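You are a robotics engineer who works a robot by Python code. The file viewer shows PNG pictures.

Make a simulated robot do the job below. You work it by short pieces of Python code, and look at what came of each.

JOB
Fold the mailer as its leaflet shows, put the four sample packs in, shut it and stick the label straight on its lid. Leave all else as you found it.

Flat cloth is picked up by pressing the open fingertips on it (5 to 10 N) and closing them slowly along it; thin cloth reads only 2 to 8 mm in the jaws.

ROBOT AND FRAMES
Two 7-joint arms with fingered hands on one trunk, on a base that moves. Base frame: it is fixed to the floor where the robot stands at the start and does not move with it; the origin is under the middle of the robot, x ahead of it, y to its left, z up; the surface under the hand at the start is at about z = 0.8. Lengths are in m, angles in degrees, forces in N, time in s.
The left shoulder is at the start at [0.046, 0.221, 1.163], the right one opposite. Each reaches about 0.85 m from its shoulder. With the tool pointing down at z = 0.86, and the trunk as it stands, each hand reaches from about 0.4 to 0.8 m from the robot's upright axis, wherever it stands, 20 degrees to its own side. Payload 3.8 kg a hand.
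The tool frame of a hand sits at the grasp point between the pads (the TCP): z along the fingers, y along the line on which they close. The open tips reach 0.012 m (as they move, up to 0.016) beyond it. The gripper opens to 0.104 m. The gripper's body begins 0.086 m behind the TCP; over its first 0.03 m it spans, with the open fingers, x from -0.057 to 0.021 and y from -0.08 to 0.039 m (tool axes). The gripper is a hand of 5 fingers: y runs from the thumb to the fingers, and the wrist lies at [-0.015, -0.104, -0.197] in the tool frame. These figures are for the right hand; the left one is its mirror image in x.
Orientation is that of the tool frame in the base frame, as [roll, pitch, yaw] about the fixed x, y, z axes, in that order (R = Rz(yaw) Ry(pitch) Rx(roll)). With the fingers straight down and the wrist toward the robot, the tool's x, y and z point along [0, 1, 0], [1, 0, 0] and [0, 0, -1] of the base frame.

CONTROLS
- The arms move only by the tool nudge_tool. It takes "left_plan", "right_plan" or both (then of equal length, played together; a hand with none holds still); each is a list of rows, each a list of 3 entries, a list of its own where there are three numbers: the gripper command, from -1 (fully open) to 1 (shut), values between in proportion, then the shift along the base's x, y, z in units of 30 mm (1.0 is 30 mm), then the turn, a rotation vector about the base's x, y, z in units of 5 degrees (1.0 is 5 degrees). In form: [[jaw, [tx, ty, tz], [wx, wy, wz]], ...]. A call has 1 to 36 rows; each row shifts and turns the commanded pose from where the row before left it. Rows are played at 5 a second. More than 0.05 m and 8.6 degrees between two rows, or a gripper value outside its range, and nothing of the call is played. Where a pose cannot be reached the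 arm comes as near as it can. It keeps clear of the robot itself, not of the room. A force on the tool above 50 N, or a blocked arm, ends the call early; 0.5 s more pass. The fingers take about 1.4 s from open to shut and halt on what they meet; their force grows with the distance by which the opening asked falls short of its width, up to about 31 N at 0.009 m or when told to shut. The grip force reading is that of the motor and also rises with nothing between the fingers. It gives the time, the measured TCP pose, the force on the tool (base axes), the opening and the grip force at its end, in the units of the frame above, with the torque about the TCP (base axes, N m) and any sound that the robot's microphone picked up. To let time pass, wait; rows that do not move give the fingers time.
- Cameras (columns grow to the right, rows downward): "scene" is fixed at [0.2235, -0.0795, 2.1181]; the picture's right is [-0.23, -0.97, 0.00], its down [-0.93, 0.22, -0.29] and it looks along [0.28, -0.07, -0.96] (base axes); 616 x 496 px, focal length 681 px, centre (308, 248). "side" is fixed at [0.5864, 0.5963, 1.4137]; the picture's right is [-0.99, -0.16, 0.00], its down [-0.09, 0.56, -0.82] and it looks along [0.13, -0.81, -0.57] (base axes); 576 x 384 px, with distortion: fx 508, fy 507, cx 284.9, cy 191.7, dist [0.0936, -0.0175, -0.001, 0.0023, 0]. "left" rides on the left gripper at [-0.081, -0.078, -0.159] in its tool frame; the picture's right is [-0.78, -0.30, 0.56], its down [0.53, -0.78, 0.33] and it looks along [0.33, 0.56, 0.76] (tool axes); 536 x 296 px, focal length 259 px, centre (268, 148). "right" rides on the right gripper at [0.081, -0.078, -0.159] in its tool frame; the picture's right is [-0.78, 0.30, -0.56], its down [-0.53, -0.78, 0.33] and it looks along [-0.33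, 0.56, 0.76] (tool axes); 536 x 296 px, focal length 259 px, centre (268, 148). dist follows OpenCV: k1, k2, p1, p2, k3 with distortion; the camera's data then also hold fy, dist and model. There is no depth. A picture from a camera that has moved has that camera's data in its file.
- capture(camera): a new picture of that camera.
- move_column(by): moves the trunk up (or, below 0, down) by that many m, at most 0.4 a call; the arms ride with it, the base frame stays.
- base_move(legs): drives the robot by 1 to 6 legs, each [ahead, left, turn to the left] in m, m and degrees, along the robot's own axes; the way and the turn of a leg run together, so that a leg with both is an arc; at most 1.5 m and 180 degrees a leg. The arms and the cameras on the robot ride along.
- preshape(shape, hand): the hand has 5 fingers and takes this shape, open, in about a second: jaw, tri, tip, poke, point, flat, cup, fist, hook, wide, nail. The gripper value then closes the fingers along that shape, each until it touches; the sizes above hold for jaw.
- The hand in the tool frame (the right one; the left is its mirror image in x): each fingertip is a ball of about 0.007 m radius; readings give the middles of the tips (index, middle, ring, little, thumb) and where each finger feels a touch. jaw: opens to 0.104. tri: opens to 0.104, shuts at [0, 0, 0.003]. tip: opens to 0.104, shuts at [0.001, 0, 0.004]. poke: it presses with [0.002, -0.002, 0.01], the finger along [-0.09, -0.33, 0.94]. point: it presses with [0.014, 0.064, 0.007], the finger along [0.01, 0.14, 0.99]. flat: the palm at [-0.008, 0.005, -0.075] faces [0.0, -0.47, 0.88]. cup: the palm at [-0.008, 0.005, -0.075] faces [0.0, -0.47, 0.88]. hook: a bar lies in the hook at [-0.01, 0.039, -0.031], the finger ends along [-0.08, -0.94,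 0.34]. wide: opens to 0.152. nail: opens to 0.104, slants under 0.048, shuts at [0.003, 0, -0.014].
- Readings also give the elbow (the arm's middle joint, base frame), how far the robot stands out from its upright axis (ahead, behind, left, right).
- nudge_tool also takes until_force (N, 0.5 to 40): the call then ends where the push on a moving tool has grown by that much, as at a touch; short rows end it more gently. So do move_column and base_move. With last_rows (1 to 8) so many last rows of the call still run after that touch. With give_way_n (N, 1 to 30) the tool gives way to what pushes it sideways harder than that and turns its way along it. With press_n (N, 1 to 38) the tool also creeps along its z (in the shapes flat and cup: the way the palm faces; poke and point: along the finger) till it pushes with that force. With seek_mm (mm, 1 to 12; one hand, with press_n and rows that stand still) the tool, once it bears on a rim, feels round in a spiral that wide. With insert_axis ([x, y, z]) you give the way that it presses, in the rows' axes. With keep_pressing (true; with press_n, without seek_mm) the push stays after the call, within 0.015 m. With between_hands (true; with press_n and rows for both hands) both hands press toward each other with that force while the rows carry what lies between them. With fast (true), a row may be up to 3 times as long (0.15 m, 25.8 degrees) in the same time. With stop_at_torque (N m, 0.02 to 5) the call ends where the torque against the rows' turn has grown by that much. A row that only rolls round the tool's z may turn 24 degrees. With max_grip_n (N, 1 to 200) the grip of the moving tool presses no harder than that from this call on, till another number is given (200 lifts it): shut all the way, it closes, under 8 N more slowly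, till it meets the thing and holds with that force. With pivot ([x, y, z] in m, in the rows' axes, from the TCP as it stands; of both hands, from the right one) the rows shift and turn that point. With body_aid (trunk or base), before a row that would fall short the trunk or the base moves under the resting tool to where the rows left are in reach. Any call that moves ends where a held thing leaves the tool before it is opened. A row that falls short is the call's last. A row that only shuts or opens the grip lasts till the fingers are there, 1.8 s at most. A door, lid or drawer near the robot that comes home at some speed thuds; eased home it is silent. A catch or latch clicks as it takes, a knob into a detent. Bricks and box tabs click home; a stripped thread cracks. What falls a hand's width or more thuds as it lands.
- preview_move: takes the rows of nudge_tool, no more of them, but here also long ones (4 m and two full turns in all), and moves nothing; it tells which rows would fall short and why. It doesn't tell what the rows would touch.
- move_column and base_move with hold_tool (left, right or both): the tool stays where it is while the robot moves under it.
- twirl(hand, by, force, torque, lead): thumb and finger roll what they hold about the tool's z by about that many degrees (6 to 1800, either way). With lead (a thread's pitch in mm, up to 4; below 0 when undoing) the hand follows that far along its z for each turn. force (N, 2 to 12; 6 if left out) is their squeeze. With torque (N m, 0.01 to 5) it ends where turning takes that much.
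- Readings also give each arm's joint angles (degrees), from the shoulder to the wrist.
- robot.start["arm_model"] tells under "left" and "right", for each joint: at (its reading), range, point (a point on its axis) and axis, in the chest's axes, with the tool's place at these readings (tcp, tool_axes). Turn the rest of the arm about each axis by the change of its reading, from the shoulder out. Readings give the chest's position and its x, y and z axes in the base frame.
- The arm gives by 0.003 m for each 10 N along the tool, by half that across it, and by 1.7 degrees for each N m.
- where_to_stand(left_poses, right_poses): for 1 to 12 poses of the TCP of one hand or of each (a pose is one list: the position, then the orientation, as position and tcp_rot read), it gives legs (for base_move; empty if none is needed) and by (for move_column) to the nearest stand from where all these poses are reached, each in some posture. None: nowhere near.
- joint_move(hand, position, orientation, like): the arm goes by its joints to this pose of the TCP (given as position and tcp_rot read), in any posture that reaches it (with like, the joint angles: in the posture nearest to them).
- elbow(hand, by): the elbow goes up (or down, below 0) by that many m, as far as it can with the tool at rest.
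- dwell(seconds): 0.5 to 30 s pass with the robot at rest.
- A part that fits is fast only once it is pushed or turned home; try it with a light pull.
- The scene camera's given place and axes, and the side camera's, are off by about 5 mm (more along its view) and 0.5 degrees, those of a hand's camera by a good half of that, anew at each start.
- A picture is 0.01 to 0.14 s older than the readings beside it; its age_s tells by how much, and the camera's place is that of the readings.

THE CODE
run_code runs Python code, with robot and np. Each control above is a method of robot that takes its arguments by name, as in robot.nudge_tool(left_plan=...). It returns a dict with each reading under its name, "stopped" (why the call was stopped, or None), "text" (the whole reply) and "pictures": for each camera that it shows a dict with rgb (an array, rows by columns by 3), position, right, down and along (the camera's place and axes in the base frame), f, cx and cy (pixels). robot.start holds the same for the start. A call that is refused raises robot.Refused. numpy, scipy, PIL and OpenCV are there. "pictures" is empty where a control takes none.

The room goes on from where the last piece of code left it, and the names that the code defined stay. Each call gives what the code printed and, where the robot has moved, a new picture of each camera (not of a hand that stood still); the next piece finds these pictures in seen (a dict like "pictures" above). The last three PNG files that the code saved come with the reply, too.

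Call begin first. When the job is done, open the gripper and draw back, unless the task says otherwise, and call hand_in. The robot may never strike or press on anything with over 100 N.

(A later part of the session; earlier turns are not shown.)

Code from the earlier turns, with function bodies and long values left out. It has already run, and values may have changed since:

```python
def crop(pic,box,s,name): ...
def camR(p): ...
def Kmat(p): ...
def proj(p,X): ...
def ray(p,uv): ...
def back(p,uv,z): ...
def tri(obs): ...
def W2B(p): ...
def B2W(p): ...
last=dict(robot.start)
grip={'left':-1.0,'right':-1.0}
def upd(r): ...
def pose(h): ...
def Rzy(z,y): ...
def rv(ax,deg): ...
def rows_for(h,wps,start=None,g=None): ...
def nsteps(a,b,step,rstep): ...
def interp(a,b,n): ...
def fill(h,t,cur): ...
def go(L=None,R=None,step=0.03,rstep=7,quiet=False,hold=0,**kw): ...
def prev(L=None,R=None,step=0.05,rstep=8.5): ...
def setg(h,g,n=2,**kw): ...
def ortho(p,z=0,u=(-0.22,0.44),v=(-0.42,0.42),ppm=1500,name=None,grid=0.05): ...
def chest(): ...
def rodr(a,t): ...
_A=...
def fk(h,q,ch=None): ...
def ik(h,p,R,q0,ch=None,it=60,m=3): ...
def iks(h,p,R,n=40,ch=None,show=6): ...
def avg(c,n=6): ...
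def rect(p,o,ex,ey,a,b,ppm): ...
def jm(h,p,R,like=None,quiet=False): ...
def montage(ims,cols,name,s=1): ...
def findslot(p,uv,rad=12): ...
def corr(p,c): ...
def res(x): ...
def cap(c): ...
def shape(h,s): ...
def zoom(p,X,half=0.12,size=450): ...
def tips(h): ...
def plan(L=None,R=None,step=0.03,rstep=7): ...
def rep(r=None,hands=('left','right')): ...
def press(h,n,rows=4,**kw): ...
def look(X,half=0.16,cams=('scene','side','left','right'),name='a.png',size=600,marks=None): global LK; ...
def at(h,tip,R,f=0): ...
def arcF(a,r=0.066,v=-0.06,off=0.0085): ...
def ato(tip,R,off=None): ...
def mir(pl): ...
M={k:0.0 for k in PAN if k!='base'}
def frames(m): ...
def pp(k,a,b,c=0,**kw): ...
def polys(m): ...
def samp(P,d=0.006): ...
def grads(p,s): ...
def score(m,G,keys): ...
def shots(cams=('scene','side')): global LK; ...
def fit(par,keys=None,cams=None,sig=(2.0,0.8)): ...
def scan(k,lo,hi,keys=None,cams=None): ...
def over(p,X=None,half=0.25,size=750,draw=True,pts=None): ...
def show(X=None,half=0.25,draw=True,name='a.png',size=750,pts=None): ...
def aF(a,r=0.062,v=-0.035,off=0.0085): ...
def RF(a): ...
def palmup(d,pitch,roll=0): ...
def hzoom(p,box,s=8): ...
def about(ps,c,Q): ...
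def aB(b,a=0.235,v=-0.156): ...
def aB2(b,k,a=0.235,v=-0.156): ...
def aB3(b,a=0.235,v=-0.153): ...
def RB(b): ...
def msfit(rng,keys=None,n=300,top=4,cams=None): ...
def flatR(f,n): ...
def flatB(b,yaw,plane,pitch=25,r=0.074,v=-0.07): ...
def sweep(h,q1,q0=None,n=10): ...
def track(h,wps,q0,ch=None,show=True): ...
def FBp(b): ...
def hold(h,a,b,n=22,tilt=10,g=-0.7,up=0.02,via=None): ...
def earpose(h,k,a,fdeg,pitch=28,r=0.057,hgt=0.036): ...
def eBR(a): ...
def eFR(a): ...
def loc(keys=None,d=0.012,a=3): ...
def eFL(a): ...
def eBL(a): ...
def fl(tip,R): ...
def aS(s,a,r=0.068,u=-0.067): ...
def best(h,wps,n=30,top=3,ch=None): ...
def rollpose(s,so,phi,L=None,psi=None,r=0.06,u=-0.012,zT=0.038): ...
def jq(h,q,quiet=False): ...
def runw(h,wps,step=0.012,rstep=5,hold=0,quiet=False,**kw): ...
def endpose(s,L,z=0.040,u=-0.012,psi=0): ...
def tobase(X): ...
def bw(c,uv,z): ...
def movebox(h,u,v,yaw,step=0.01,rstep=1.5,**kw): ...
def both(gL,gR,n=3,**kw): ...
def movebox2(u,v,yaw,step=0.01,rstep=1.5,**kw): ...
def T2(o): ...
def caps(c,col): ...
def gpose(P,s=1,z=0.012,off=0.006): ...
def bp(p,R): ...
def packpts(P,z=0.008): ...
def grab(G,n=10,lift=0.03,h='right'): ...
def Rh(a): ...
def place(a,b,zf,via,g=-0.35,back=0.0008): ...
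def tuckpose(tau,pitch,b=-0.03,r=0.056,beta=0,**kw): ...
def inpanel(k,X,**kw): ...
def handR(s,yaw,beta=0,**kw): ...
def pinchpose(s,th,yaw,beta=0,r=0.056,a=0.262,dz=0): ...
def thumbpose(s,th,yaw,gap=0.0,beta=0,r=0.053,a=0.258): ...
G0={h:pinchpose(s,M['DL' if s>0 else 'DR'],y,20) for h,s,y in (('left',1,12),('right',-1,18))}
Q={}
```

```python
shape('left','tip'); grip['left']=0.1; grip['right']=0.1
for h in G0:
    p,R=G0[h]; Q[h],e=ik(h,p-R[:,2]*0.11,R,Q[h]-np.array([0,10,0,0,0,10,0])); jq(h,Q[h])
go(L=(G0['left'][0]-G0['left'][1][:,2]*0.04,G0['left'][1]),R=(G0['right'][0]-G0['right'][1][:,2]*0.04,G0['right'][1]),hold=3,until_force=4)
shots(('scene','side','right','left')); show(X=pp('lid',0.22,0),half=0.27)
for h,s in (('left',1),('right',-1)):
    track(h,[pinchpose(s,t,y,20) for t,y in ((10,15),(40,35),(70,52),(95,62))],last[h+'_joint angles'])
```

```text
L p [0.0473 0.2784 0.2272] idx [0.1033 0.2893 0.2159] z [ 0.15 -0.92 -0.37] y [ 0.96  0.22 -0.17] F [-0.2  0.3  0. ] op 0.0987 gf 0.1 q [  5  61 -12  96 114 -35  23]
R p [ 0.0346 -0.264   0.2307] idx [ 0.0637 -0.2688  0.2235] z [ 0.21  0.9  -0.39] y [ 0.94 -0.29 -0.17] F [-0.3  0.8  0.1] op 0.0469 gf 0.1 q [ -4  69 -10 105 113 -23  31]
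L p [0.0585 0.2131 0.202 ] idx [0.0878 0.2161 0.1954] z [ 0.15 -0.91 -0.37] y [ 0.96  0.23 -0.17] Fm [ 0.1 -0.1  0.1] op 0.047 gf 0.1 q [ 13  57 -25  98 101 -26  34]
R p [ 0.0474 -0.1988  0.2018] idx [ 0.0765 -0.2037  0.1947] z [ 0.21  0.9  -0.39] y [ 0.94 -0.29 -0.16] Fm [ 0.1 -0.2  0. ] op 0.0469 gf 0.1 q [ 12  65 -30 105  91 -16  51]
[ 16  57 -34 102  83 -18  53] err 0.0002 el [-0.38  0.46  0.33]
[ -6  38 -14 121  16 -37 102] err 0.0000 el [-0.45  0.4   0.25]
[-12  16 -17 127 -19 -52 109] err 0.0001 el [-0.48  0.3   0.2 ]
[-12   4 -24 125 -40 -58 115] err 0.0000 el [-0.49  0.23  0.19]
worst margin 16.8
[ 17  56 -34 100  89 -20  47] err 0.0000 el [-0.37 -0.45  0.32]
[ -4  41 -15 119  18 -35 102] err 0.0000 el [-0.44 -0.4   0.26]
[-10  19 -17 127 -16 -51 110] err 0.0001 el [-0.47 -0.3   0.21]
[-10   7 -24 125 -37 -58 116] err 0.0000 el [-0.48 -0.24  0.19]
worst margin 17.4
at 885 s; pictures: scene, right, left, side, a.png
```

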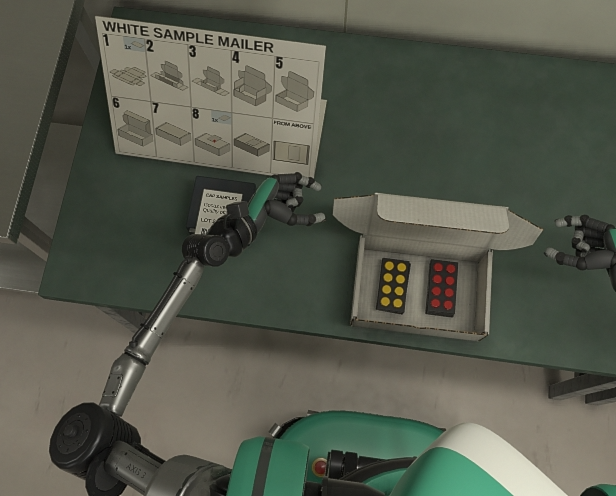

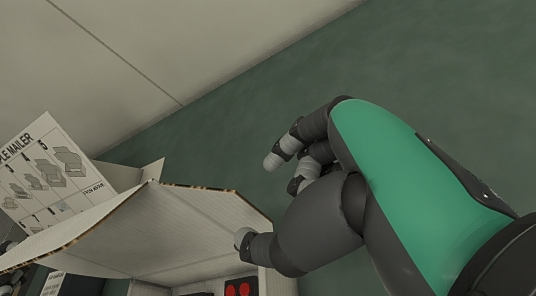

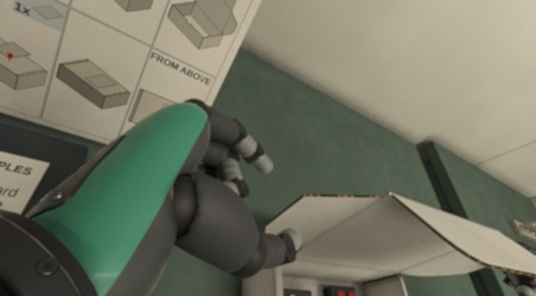

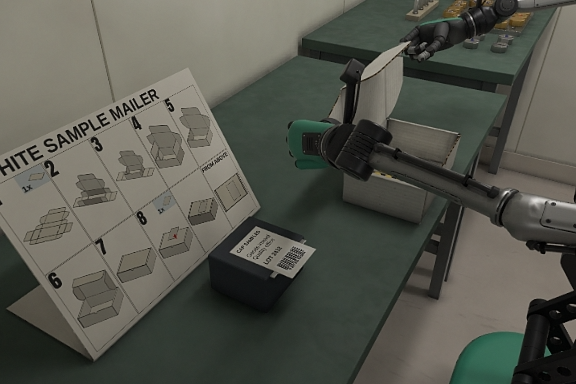

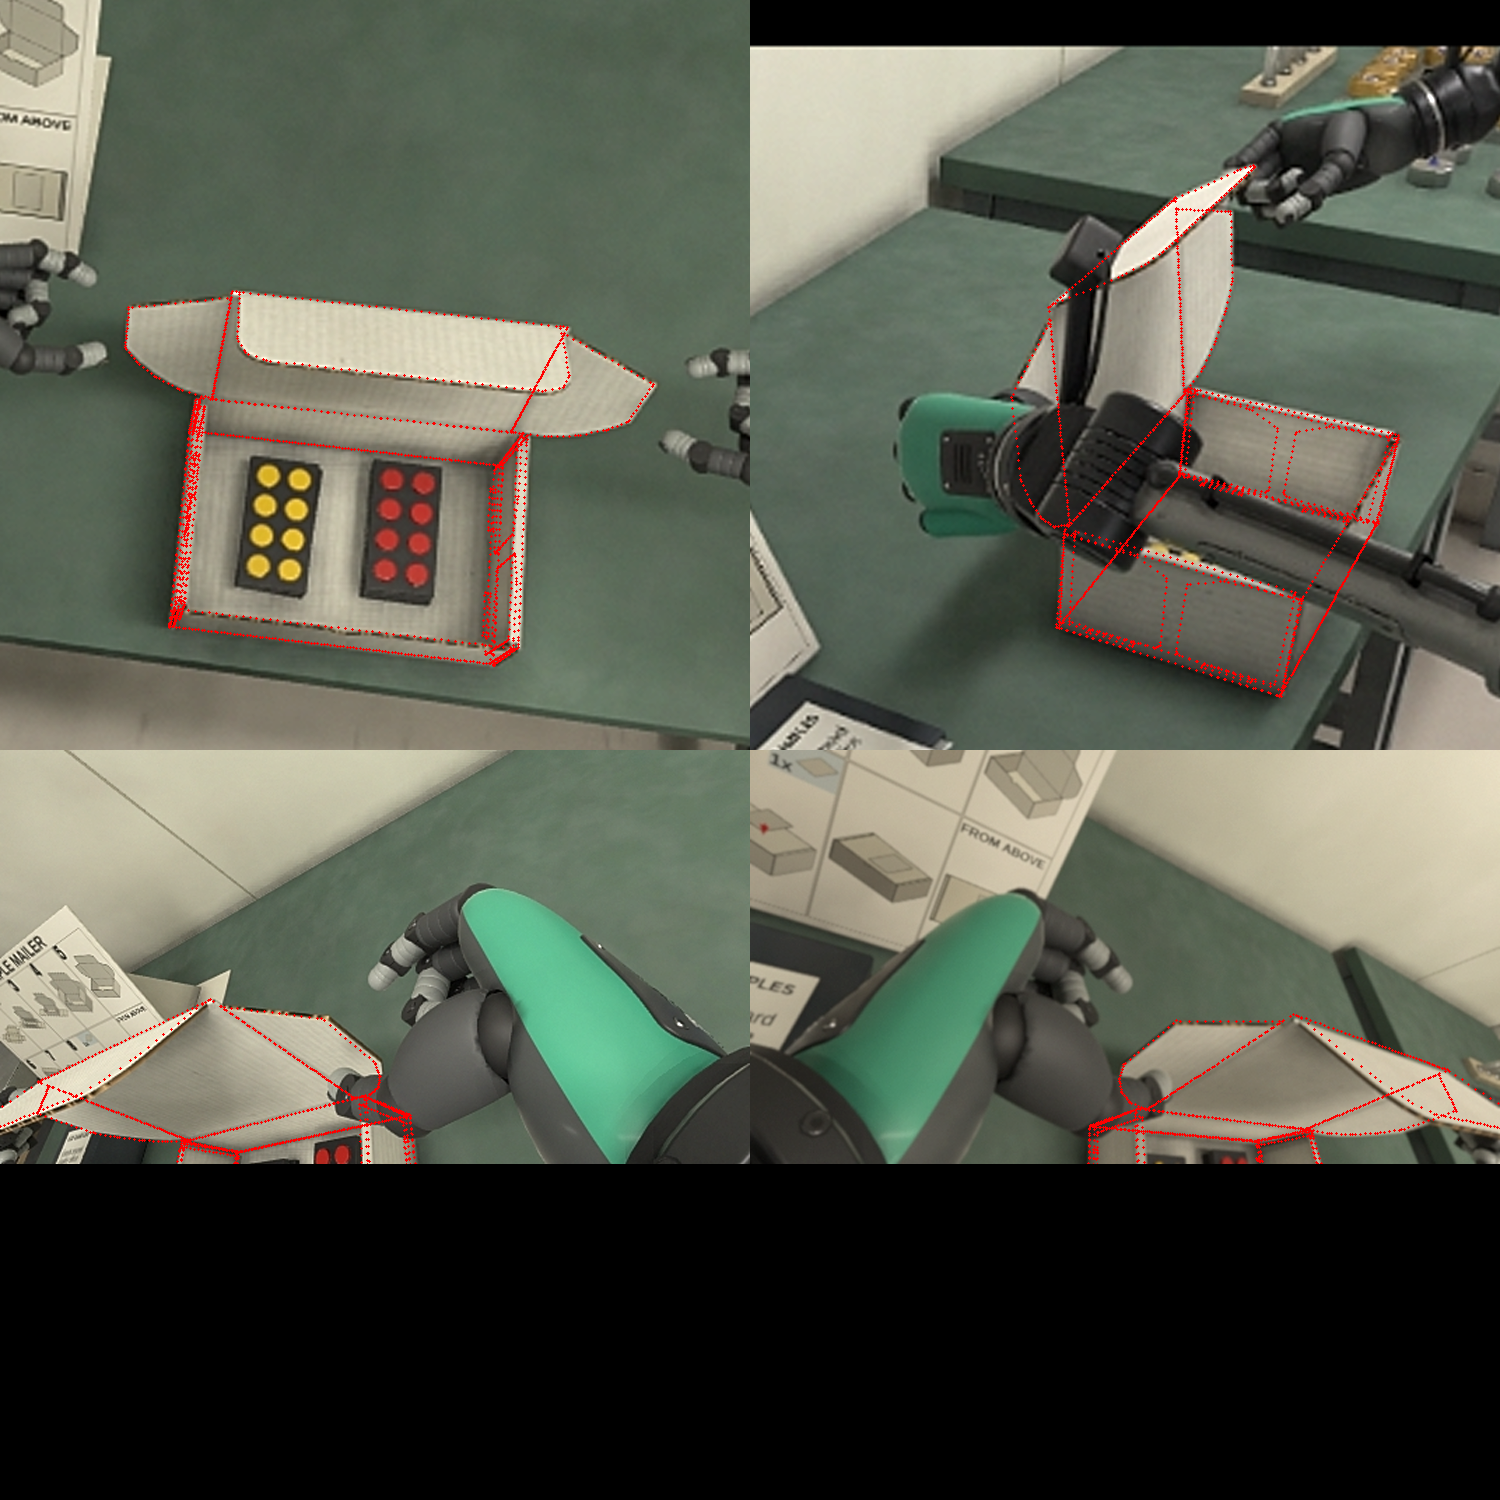

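```python
go(L=G0['left'],R=G0['right'],step=0.01,until_force=3,hold=1,quiet=True)
both(1.0,1.0,n=3,max_grip_n=24)
SEQ=((12,17,24,22,-0.001),(22,22,30,27,-0.002),(34,34,36,35,-0.002),(50,50,42,42,-0.002))
r=go(L=[pinchpose(1,a,ya,20,dz=dz) for a,b,ya,yb,dz in SEQ],R=[pinchpose(-1,b,yb,20,dz=dz) for a,b,ya,yb,dz in SEQ],step=0.004,rstep=3,until_force=16,hold=2)
shots(('scene','side','right','left'))
ALLK=['B','lid','T','DL','DR','F','SL','SR']
msfit(dict(lid=(-12,10),DL=(5,70),DR=(15,70),v=(M['v']-0.01,M['v']+0.01),yaw=(M['yaw']-2,M['yaw']+2)),ALLK,n=400,top=4); show(X=pp('lid',0.22,0),half=0.27)
print([inpanel('DL',t).tolist() for t in tips('left')[[0,4]]],[inpanel('DR',t).tolist() for t in tips('right')[[0,4]]])
```

```text
> left_touch: [[-0.0009, 0.0005, 0.003], -, -, -, [0.0003, -0.0037, 0.0032]]
  > right_touch: [[0.0012, 0.0003, 0.0038], -, -, -, [-0.0001, -0.0025, 0.003]]
L p [0.0641 0.1752 0.1843] idx [0.0681 0.1711 0.1845] z [ 0.15 -0.92 -0.37] y [ 0.96  0.22 -0.17] Fm [ 0.1  0.  -0. ] op 0.0002 gf 23.8 q [ 16  53 -31  98  93 -24  40]
R p [ 0.0582 -0.1655  0.189 ] idx [ 0.0637 -0.1617  0.188 ] z [ 0.22  0.9  -0.39] y [ 0.94 -0.29 -0.16] Fm [0. 0. 0.] op 0.0 gf 23.7 q [ 15  58 -34 104  76 -17  61]
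  > left_touch: [[-0.0001, 0.0009, 0.0037], -, -, -, [-0.0002, -0.0013, 0.0036]]
  > right_touch: [[0.0014, 0.0001, 0.0051], -, -, -, [0.0008, -0.0026, 0.0016]]
L p [0.0238 0.161  0.1921] idx [0.0306 0.1614 0.1914] z [ 0.58 -0.68 -0.44] y [ 0.72  0.69 -0.12] Fm [-0.4  6.1 -0.7] op 0.0002 gf 24.0 q [-11  25 -11 124   3 -43 100]
R p [ 0.0286 -0.149   0.1922] idx [ 0.0351 -0.1477  0.1909] z [ 0.55  0.71 -0.45] y [ 0.74 -0.66 -0.13] Fm [ 0.6 -5.2 -0.2] op 0.0 gf 24.3 q [ -9  27 -11 123   7 -42  99]
[(np.float64(485.6), {'lid': -6.3, 'DL': 37.2, 'DR': 54.3, 'v': -0.0007, 'yaw': 2.5}), (np.float64(477.9), {'lid': -6.3, 'DL': 37.1, 'DR': 18.2, 'v': -0.0007, 'yaw': 2.5}), (np.float64(476.1), {'lid': -6.3, 'DL': 22.8, 'DR': 51.8, 'v': -0.0007, 'yaw': 2.5})]
[[0.264, 0.168, -0.005], [0.263, 0.169, 0.007]] [[0.263, -0.165, -0.008], [0.263, -0.169, 0.003]]
at 894 s; pictures: scene, right, left, side, a.png
```

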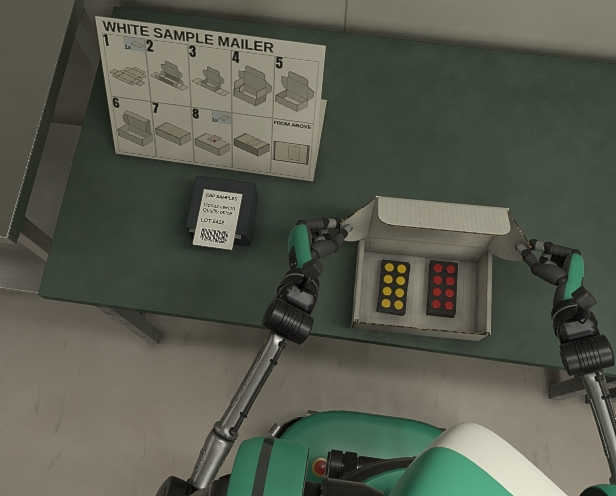

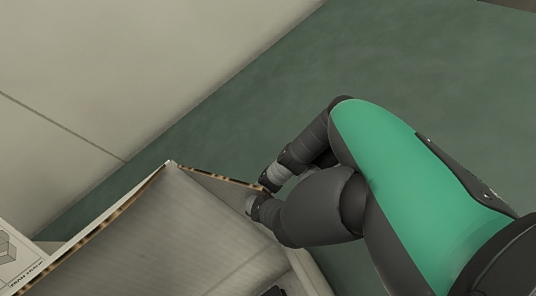

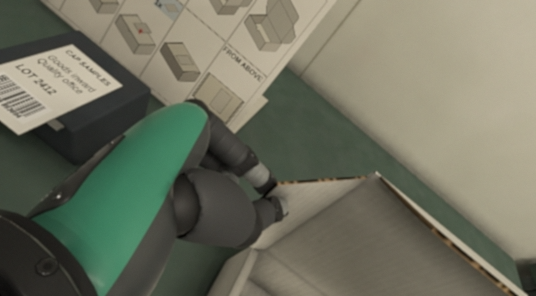

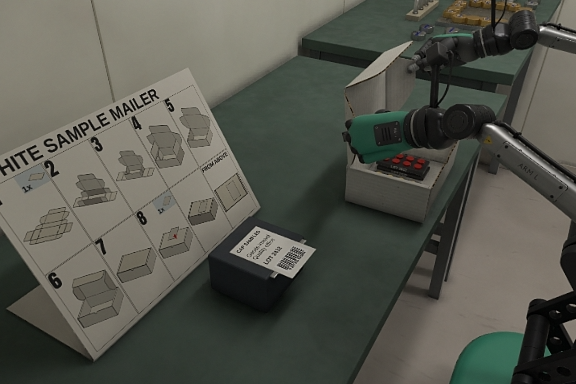

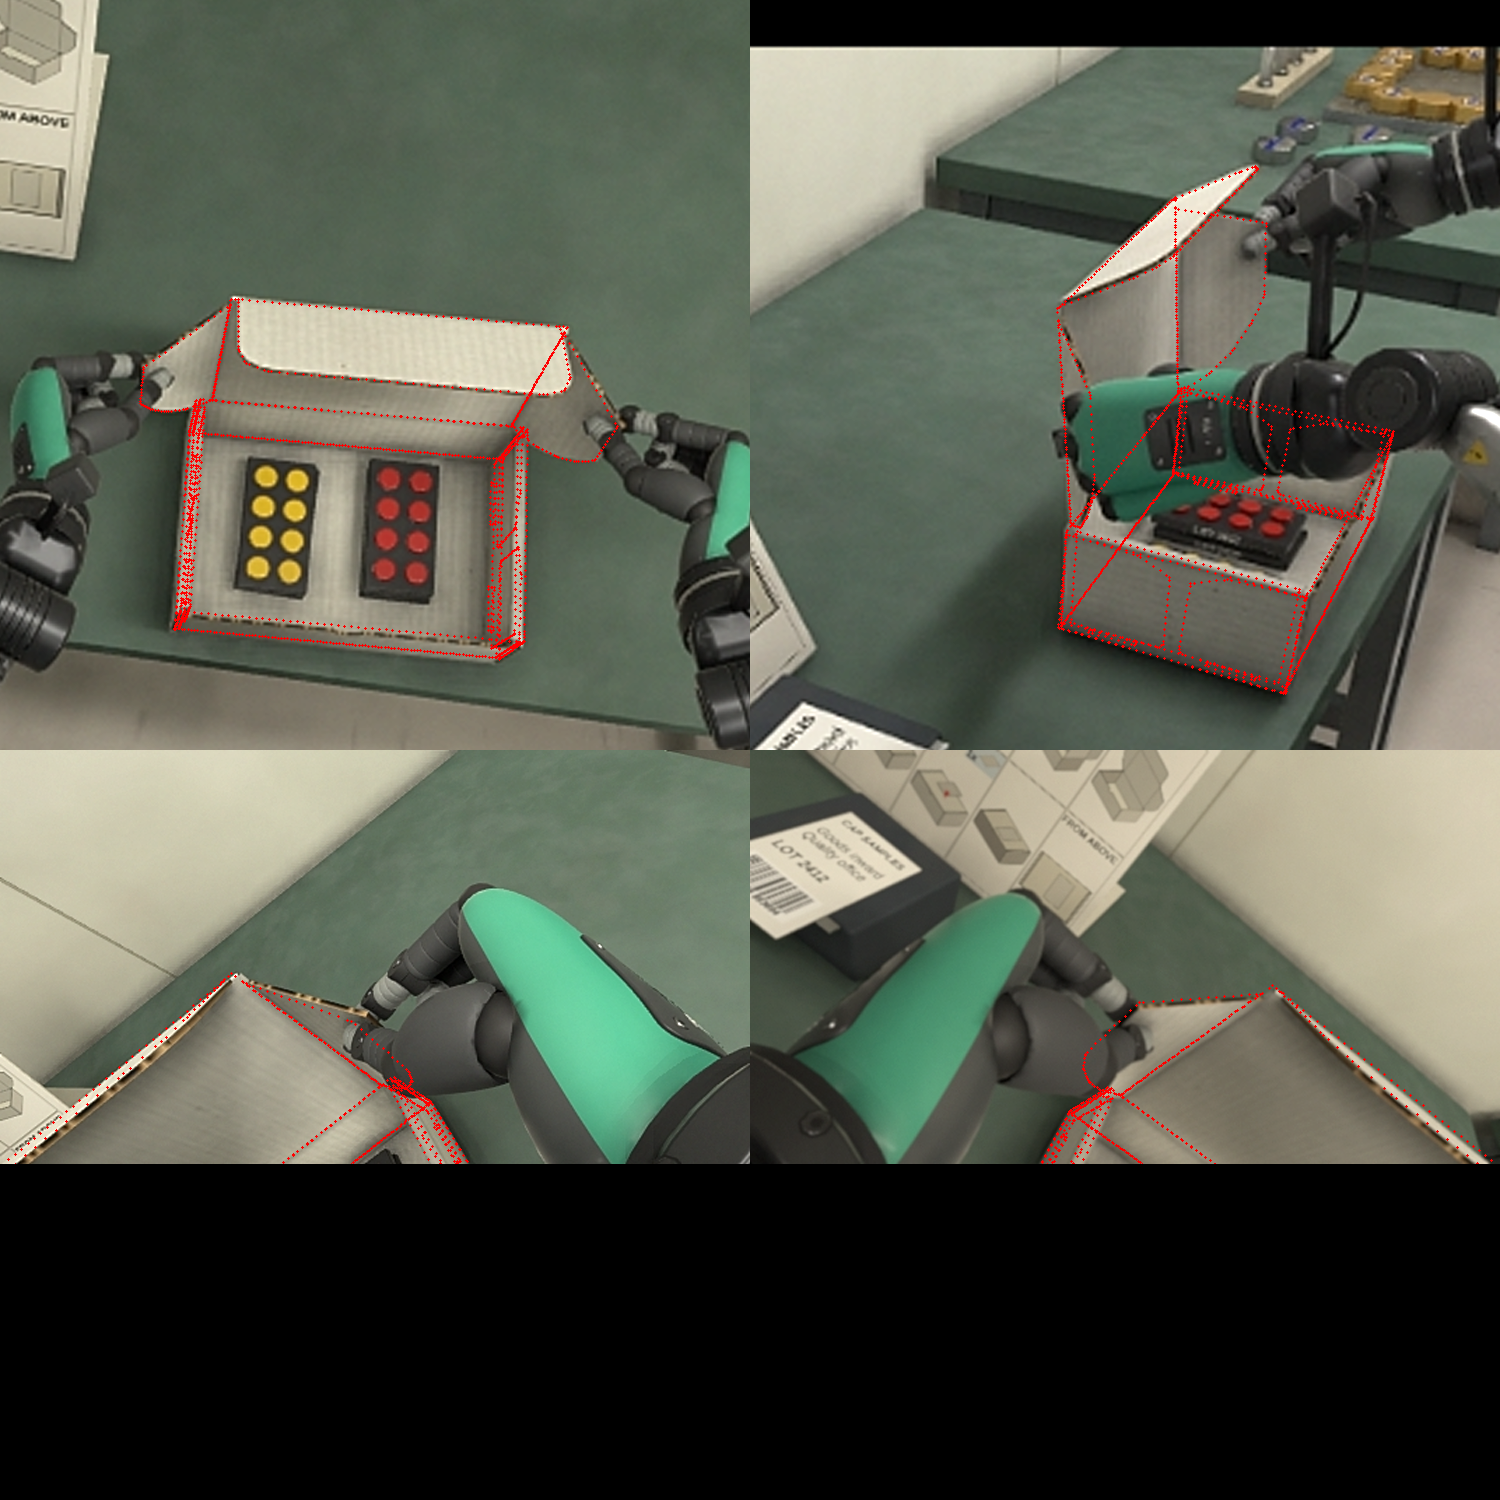

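```python
SEQ=((52,58,45,46,-0.002),(66,68,50,50,-0.002),(80,80,56,56,-0.002),(96,96,62,62,-0.002))
r=go(L=[pinchpose(1,a,ya,20,dz=dz) for a,b,ya,yb,dz in SEQ],R=[pinchpose(-1,b,yb,20,dz=dz) for a,b,ya,yb,dz in SEQ],step=0.005,rstep=3,until_force=10,hold=2)
shots(('scene','side','right','left'))
msfit(dict(lid=(-12,10),DL=(60,115),DR=(60,115),v=(M['v']-0.015,M['v']+0.015),yaw=(M['yaw']-2,M['yaw']+2)),ALLK,n=500,top=5); show(X=pp('lid',0.22,0),half=0.27)
print([inpanel('DL',t).tolist() for t in tips('left')[[0,4]]],[inpanel('DR',t).tolist() for t in tips('right')[[0,4]]])
```

```text
> left_touch: [[-0.0011, 0.0028, 0.0049], -, -, -, [-0.0021, -0.0067, -0.007]]
  > right_touch: [[0.0013, 0.0024, 0.0064], -, -, -, [0.0006, -0.0082, -0.0078]]
L p [0.004  0.1122 0.1933] idx [0.0117 0.1158 0.1916] z [ 0.8  -0.39 -0.46] y [ 0.41  0.91 -0.06] Fm [-0.2 11.6 -1.7] op 0.0002 gf 24.1 q [-10   9 -29 124 -46 -62 126]
R p [ 0.0132 -0.1133  0.1942] idx [ 0.0203 -0.115   0.1925] z [ 0.77  0.46 -0.45] y [ 0.48 -0.87 -0.06] Fm [  1.1 -12.3   3. ] op 0.0 gf 24.2 q [-11  10 -24 125 -38 -56 120]
[(np.float64(434.8), {'lid': -7.3, 'DL': 90.7, 'DR': 111.1, 'v': 0.0016, 'yaw': 1.7}), (np.float64(434.2), {'lid': -7.3, 'DL': 90.8, 'DR': 106.0, 'v': 0.0017, 'yaw': 1.7}), (np.float64(433.2), {'lid': -7.3, 'DL': 90.9, 'DR': 60.4, 'v': 0.0018, 'yaw': 1.8})]
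[[0.261, 0.166, -0.001], [0.262, 0.175, 0.011]] [[0.262, -0.159, -0.024], [0.265, -0.17, -0.016]]
at 897 s; pictures: scene, right, left, side, a.png
```

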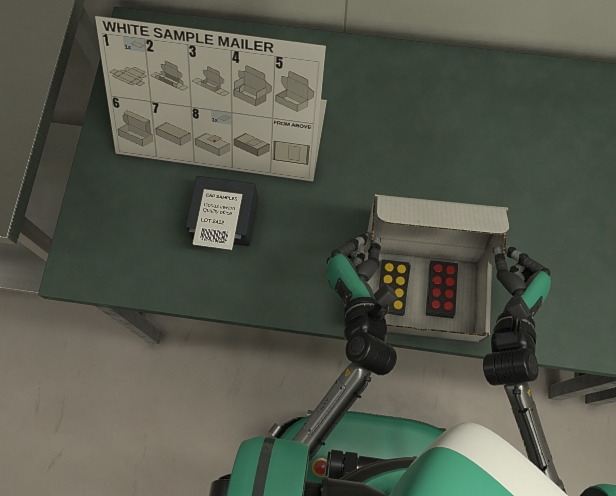

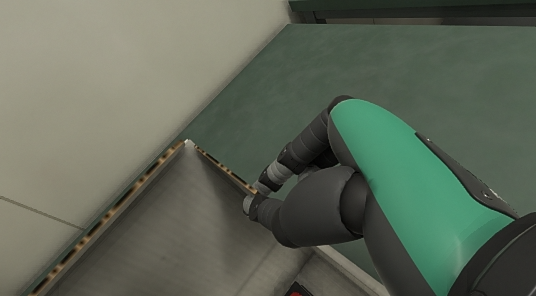

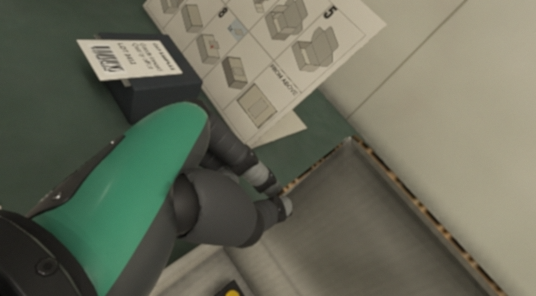

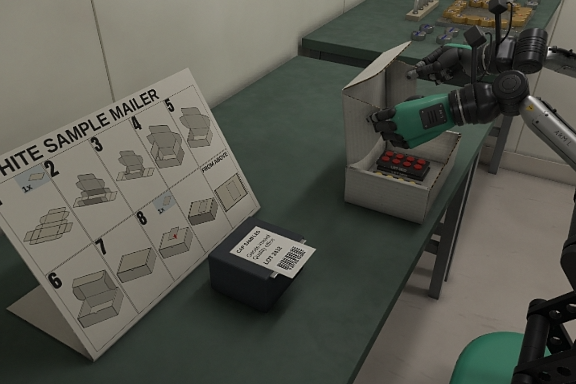

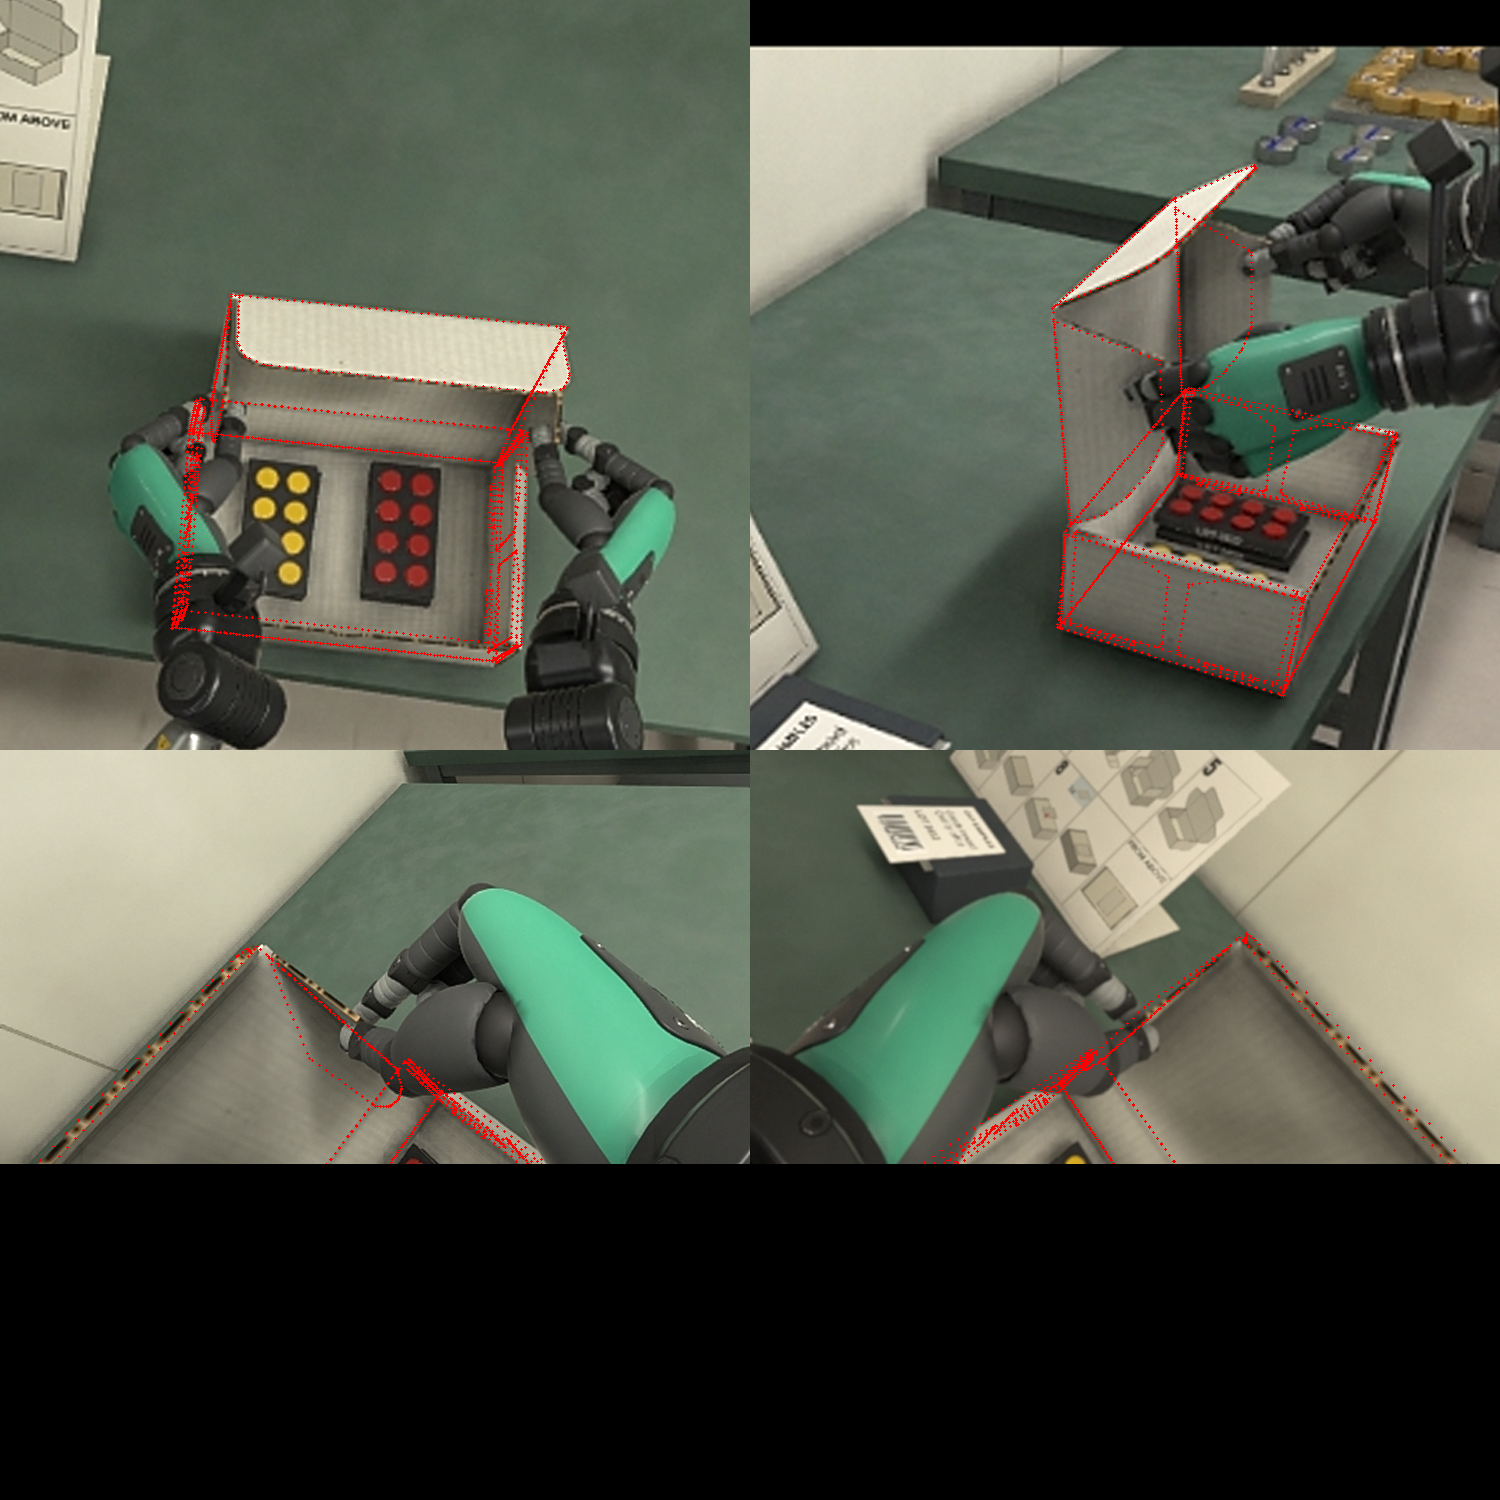

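```python
def idxpose(s,th,yaw,op=0.03,beta=20,r=0.054,a=0.260):
    k='DL' if s>0 else 'DR'; R=handR(s,yaw,beta); F=pp(k,a,s*(0.1125+r),-0.0085,**{k:th})
    return (F-R@np.array([0,op/2+0.007,0.0046]),R,1-op/0.052)
def run2(wl,wr,step=0.005,rstep=3,hold=2,**kw):
    cur={'left':pose('left'),'right':pose('right')}; g0=dict(grip); W={'left':[],'right':[]}
    for a,b in zip(wl,wr):
        nx={'left':a,'right':b}; n=max(nsteps(cur[h],nx[h][:2],step,rstep) for h in nx)
        for h in nx:
            g1=nx[h][2] if len(nx[h])>2 else g0[h]
            for i,(p,R) in enumerate(interp(cur[h],nx[h][:2],n)): W[h].append((p,R,g0[h]+(g1-g0[h])*(i+1)/n))
            cur[h]=nx[h][:2]; g0[h]=g1
    rows={h:rows_for(h,W[h])+[[float(g0[h]),[0,0,0],[0,0,0]]]*hold for h in W}
    for i in range(0,len(rows['left']),36):
        r=upd(robot.nudge_tool(left_plan=rows['left'][i:i+36],right_plan=rows['right'][i:i+36],**kw))
        if r['stopped']: break
    for h in W: grip[h]=g0[h] if not r['stopped'] else float(np.clip(1-last[h+'_opening']/0.052,-1,1))
    rep(r); return r
M.update(DL=88,DR=86)
grip['left']=grip['right']=0.9
run2([idxpose(1,84,61)],[idxpose(-1,84,61)],step=0.003,hold=3,max_grip_n=200)
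print([inpanel('DL',t).tolist() for t in tips('left')[[0,4]]],[inpanel('DR',t).tolist() for t in tips('right')[[0,4]]])
r=run2([idxpose(1,t,61) for t in (95,104,112)],[idxpose(-1,t,61) for t in (95,104,112)],until_force=6)
shots(('scene','side','right','left'))
msfit(dict(lid=(-20,0),DL=(90,125),DR=(90,125),v=(M['v']-0.01,M['v']+0.01),yaw=(M['yaw']-2,M['yaw']+2)),ALLK,n=500,top=5); show(X=pp('lid',0.22,0),half=0.27)
print([inpanel('DL',t).tolist() for t in tips('left')[[0,4]]],[inpanel('DR',t).tolist() for t in tips('right')[[0,4]]])
```

```text
> left_touch: [[-0.0013, 0.0202, 0.0058], -, -, -, -]
  > right_touch: [[-0.0003, 0.0234, 0.0047], -, -, -, -]
L p [-0.002   0.1038  0.1935] idx [0.0132 0.1255 0.19  ] z [ 0.76 -0.46 -0.46] y [ 0.48  0.87 -0.09] Fm [-0.1  0.9  0.3] op 0.0385 gf 0.1 q [ -9  14 -29 126 -39 -62 125]
R p [ 0.005  -0.0981  0.193 ] idx [ 0.0231 -0.1222  0.1887] z [ 0.73  0.5  -0.46] y [ 0.53 -0.85 -0.09] Fm [ 0.2 -1.   0.1] op 0.04 gf 0.1 q [-10  13 -26 126 -34 -58 119]
[[0.259, 0.165, -0.008], [0.259, 0.188, 0.035]] [[0.258, -0.162, -0.009], [0.259, -0.186, 0.038]]
  > left_touch: [[-0.0026, 0.018, 0.0078], -, -, -, -]
  > right_touch: [[0.0021, 0.0199, 0.0094], -, -, -, -]
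L p [-0.0011  0.087   0.1954] idx [0.0115 0.1046 0.1914] z [ 0.77 -0.43 -0.47] y [ 0.45  0.89 -0.08] Fm [ 0.3  2.  -0.6] op 0.0319 gf 0.0 q [ -6  13 -34 124 -42 -66 128]
R p [ 0.0035 -0.0807  0.195 ] idx [ 0.0178 -0.0981  0.1913] z [ 0.74  0.48 -0.47] y [ 0.5  -0.86 -0.08] Fm [-0.  -1.9 -0.2] op 0.0292 gf 0.2 q [ -8  13 -30 125 -38 -62 123]
[(np.float64(442.1), {'lid': -6.9, 'DL': 106.5, 'DR': 108.6, 'v': 0.003, 'yaw': 0.9}), (np.float64(438.6), {'lid': -6.8, 'DL': 108.7, 'DR': 109.2, 'v': 0.0015, 'yaw': 1.6}), (np.float64(434.3), {'lid': -6.9, 'DL': 109.4, 'DR': 96.5, 'v': 0.0027, 'yaw': 1.1})]
[[0.26, 0.169, -0.005], [0.261, 0.2, 0.027]] [[0.261, -0.165, -0.006], [0.261, -0.199, 0.023]]
at 901 s; pictures: scene, right, left, side, a.png
```

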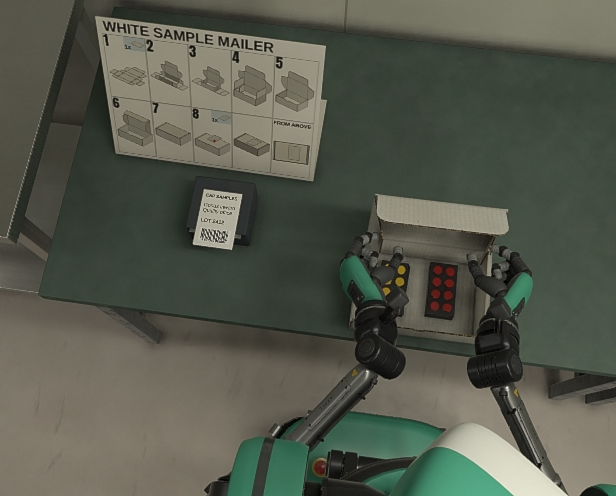

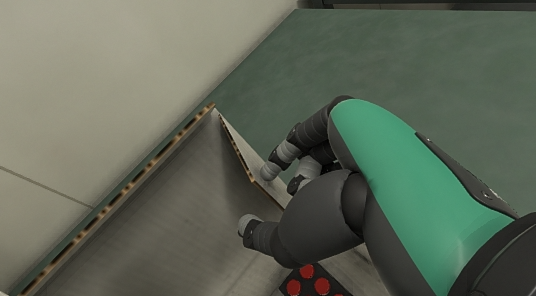

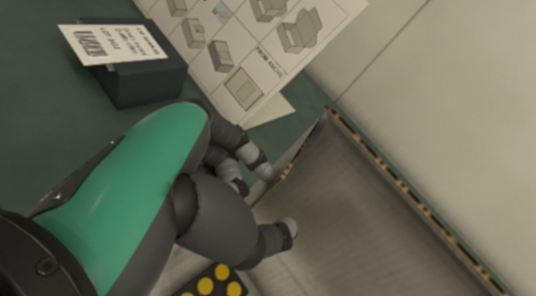

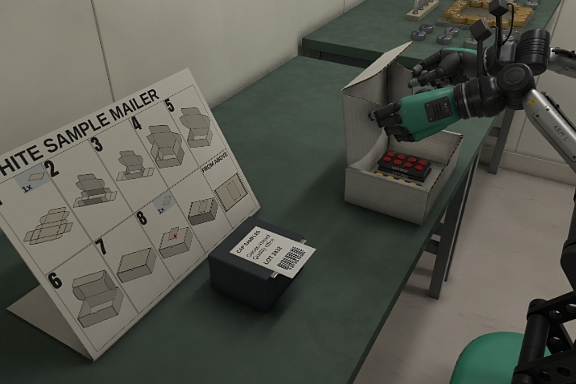

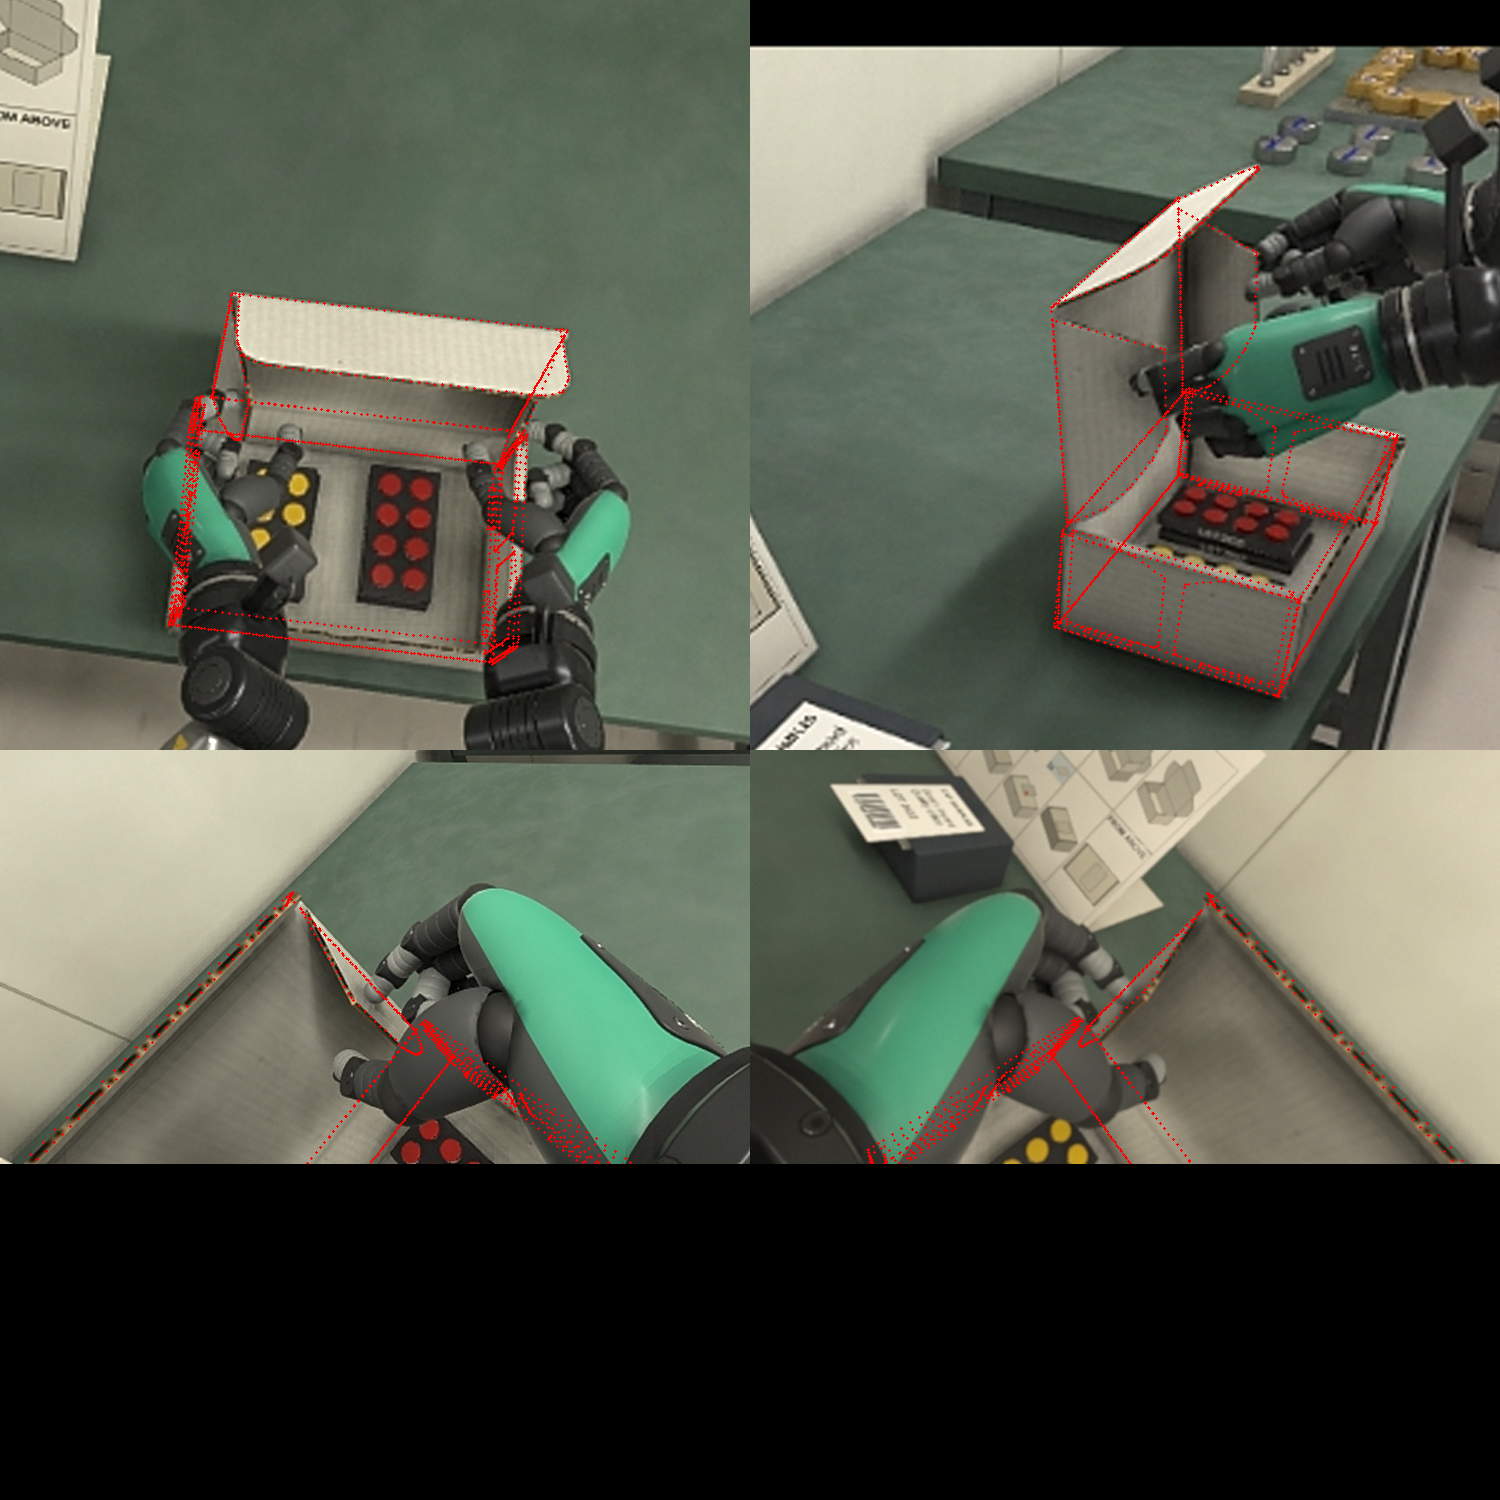

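```python
r=run2([idxpose(1,t,60) for t in (120,126,131)],[idxpose(-1,t,60) for t in (120,126,131)],until_force=5)
shots(('scene','side','right','left'))
msfit(dict(lid=(-20,0),DL=(110,140),DR=(110,140)),ALLK,n=300,top=3)
print([inpanel('DL',t).tolist() for t in tips('left')[[0]]],[inpanel('DR',t).tolist() for t in tips('right')[[0]]])
show(X=pp('lid',0.22,0),half=0.27,name='b.png')
r=run2([idxpose(1,t,60) for t in (115,100,85,72)],[idxpose(-1,t,60) for t in (115,100,85,72)],step=0.008)
shots(('scene','side','right','left'))
msfit(dict(lid=(-15,0),DL=(70,105),DR=(70,105)),ALLK,n=300,top=3); show(X=pp('lid',0.22,0),half=0.27)
```

```text
> left_touch: [[-0.0031, 0.0228, 0.0122], -, -, -, -]
  > right_touch: [[0.0019, 0.023, 0.0114], -, -, -, -]
L p [0.005  0.0685 0.1932] idx [0.0181 0.0853 0.1893] z [ 0.76 -0.46 -0.46] y [ 0.48  0.87 -0.07] Fm [-0.4  1.9  0.5] op 0.029 gf 0.1 q [ -4  12 -35 122 -43 -65 127]
R p [ 0.0069 -0.0623  0.1931] idx [ 0.0198 -0.0785  0.1899] z [ 0.75  0.48 -0.46] y [ 0.51 -0.86 -0.07] Fm [-0.3 -1.4  0.5] op 0.0296 gf 0.2 q [ -4  14 -35 122 -41 -64 128]
[(np.float64(417.5), {'lid': -13.8, 'DL': 125.3, 'DR': 122.6}), (np.float64(411.3), {'lid': -13.8, 'DL': 125.4, 'DR': 108.8}), (np.float64(408.6), {'lid': -13.8, 'DL': 125.4, 'DR': 144.5})]
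[[0.253, 0.18, -0.01]] [[0.253, -0.181, -0.008]]
L p [0.0176 0.123  0.1993] idx [0.0307 0.1409 0.1941] z [ 0.7  -0.46 -0.55] y [ 0.47  0.87 -0.13] Fm [-0.3  0.6  0.1] op 0.0326 gf 0.0 q [ -2  17 -27 126 -26 -70 119]
R p [ 0.0218 -0.119   0.1991] idx [ 0.0342 -0.135   0.1942] z [ 0.68  0.48 -0.55] y [ 0.5  -0.86 -0.14] Fm [ 0.3 -0.3  0.1] op 0.029 gf 0.0 q [ -2  18 -25 126 -23 -69 117]
[(np.float64(428.7), {'lid': -15.1, 'DL': 84.0, 'DR': 82.1}), (np.float64(421.4), {'lid': -15.1, 'DL': 74.6, 'DR': 82.1}), (np.float64(420.9), {'lid': -15.2, 'DL': 84.0, 'DR': 110.2})]
at 905 s; pictures: scene, right, left, side, b.png, a.png
```

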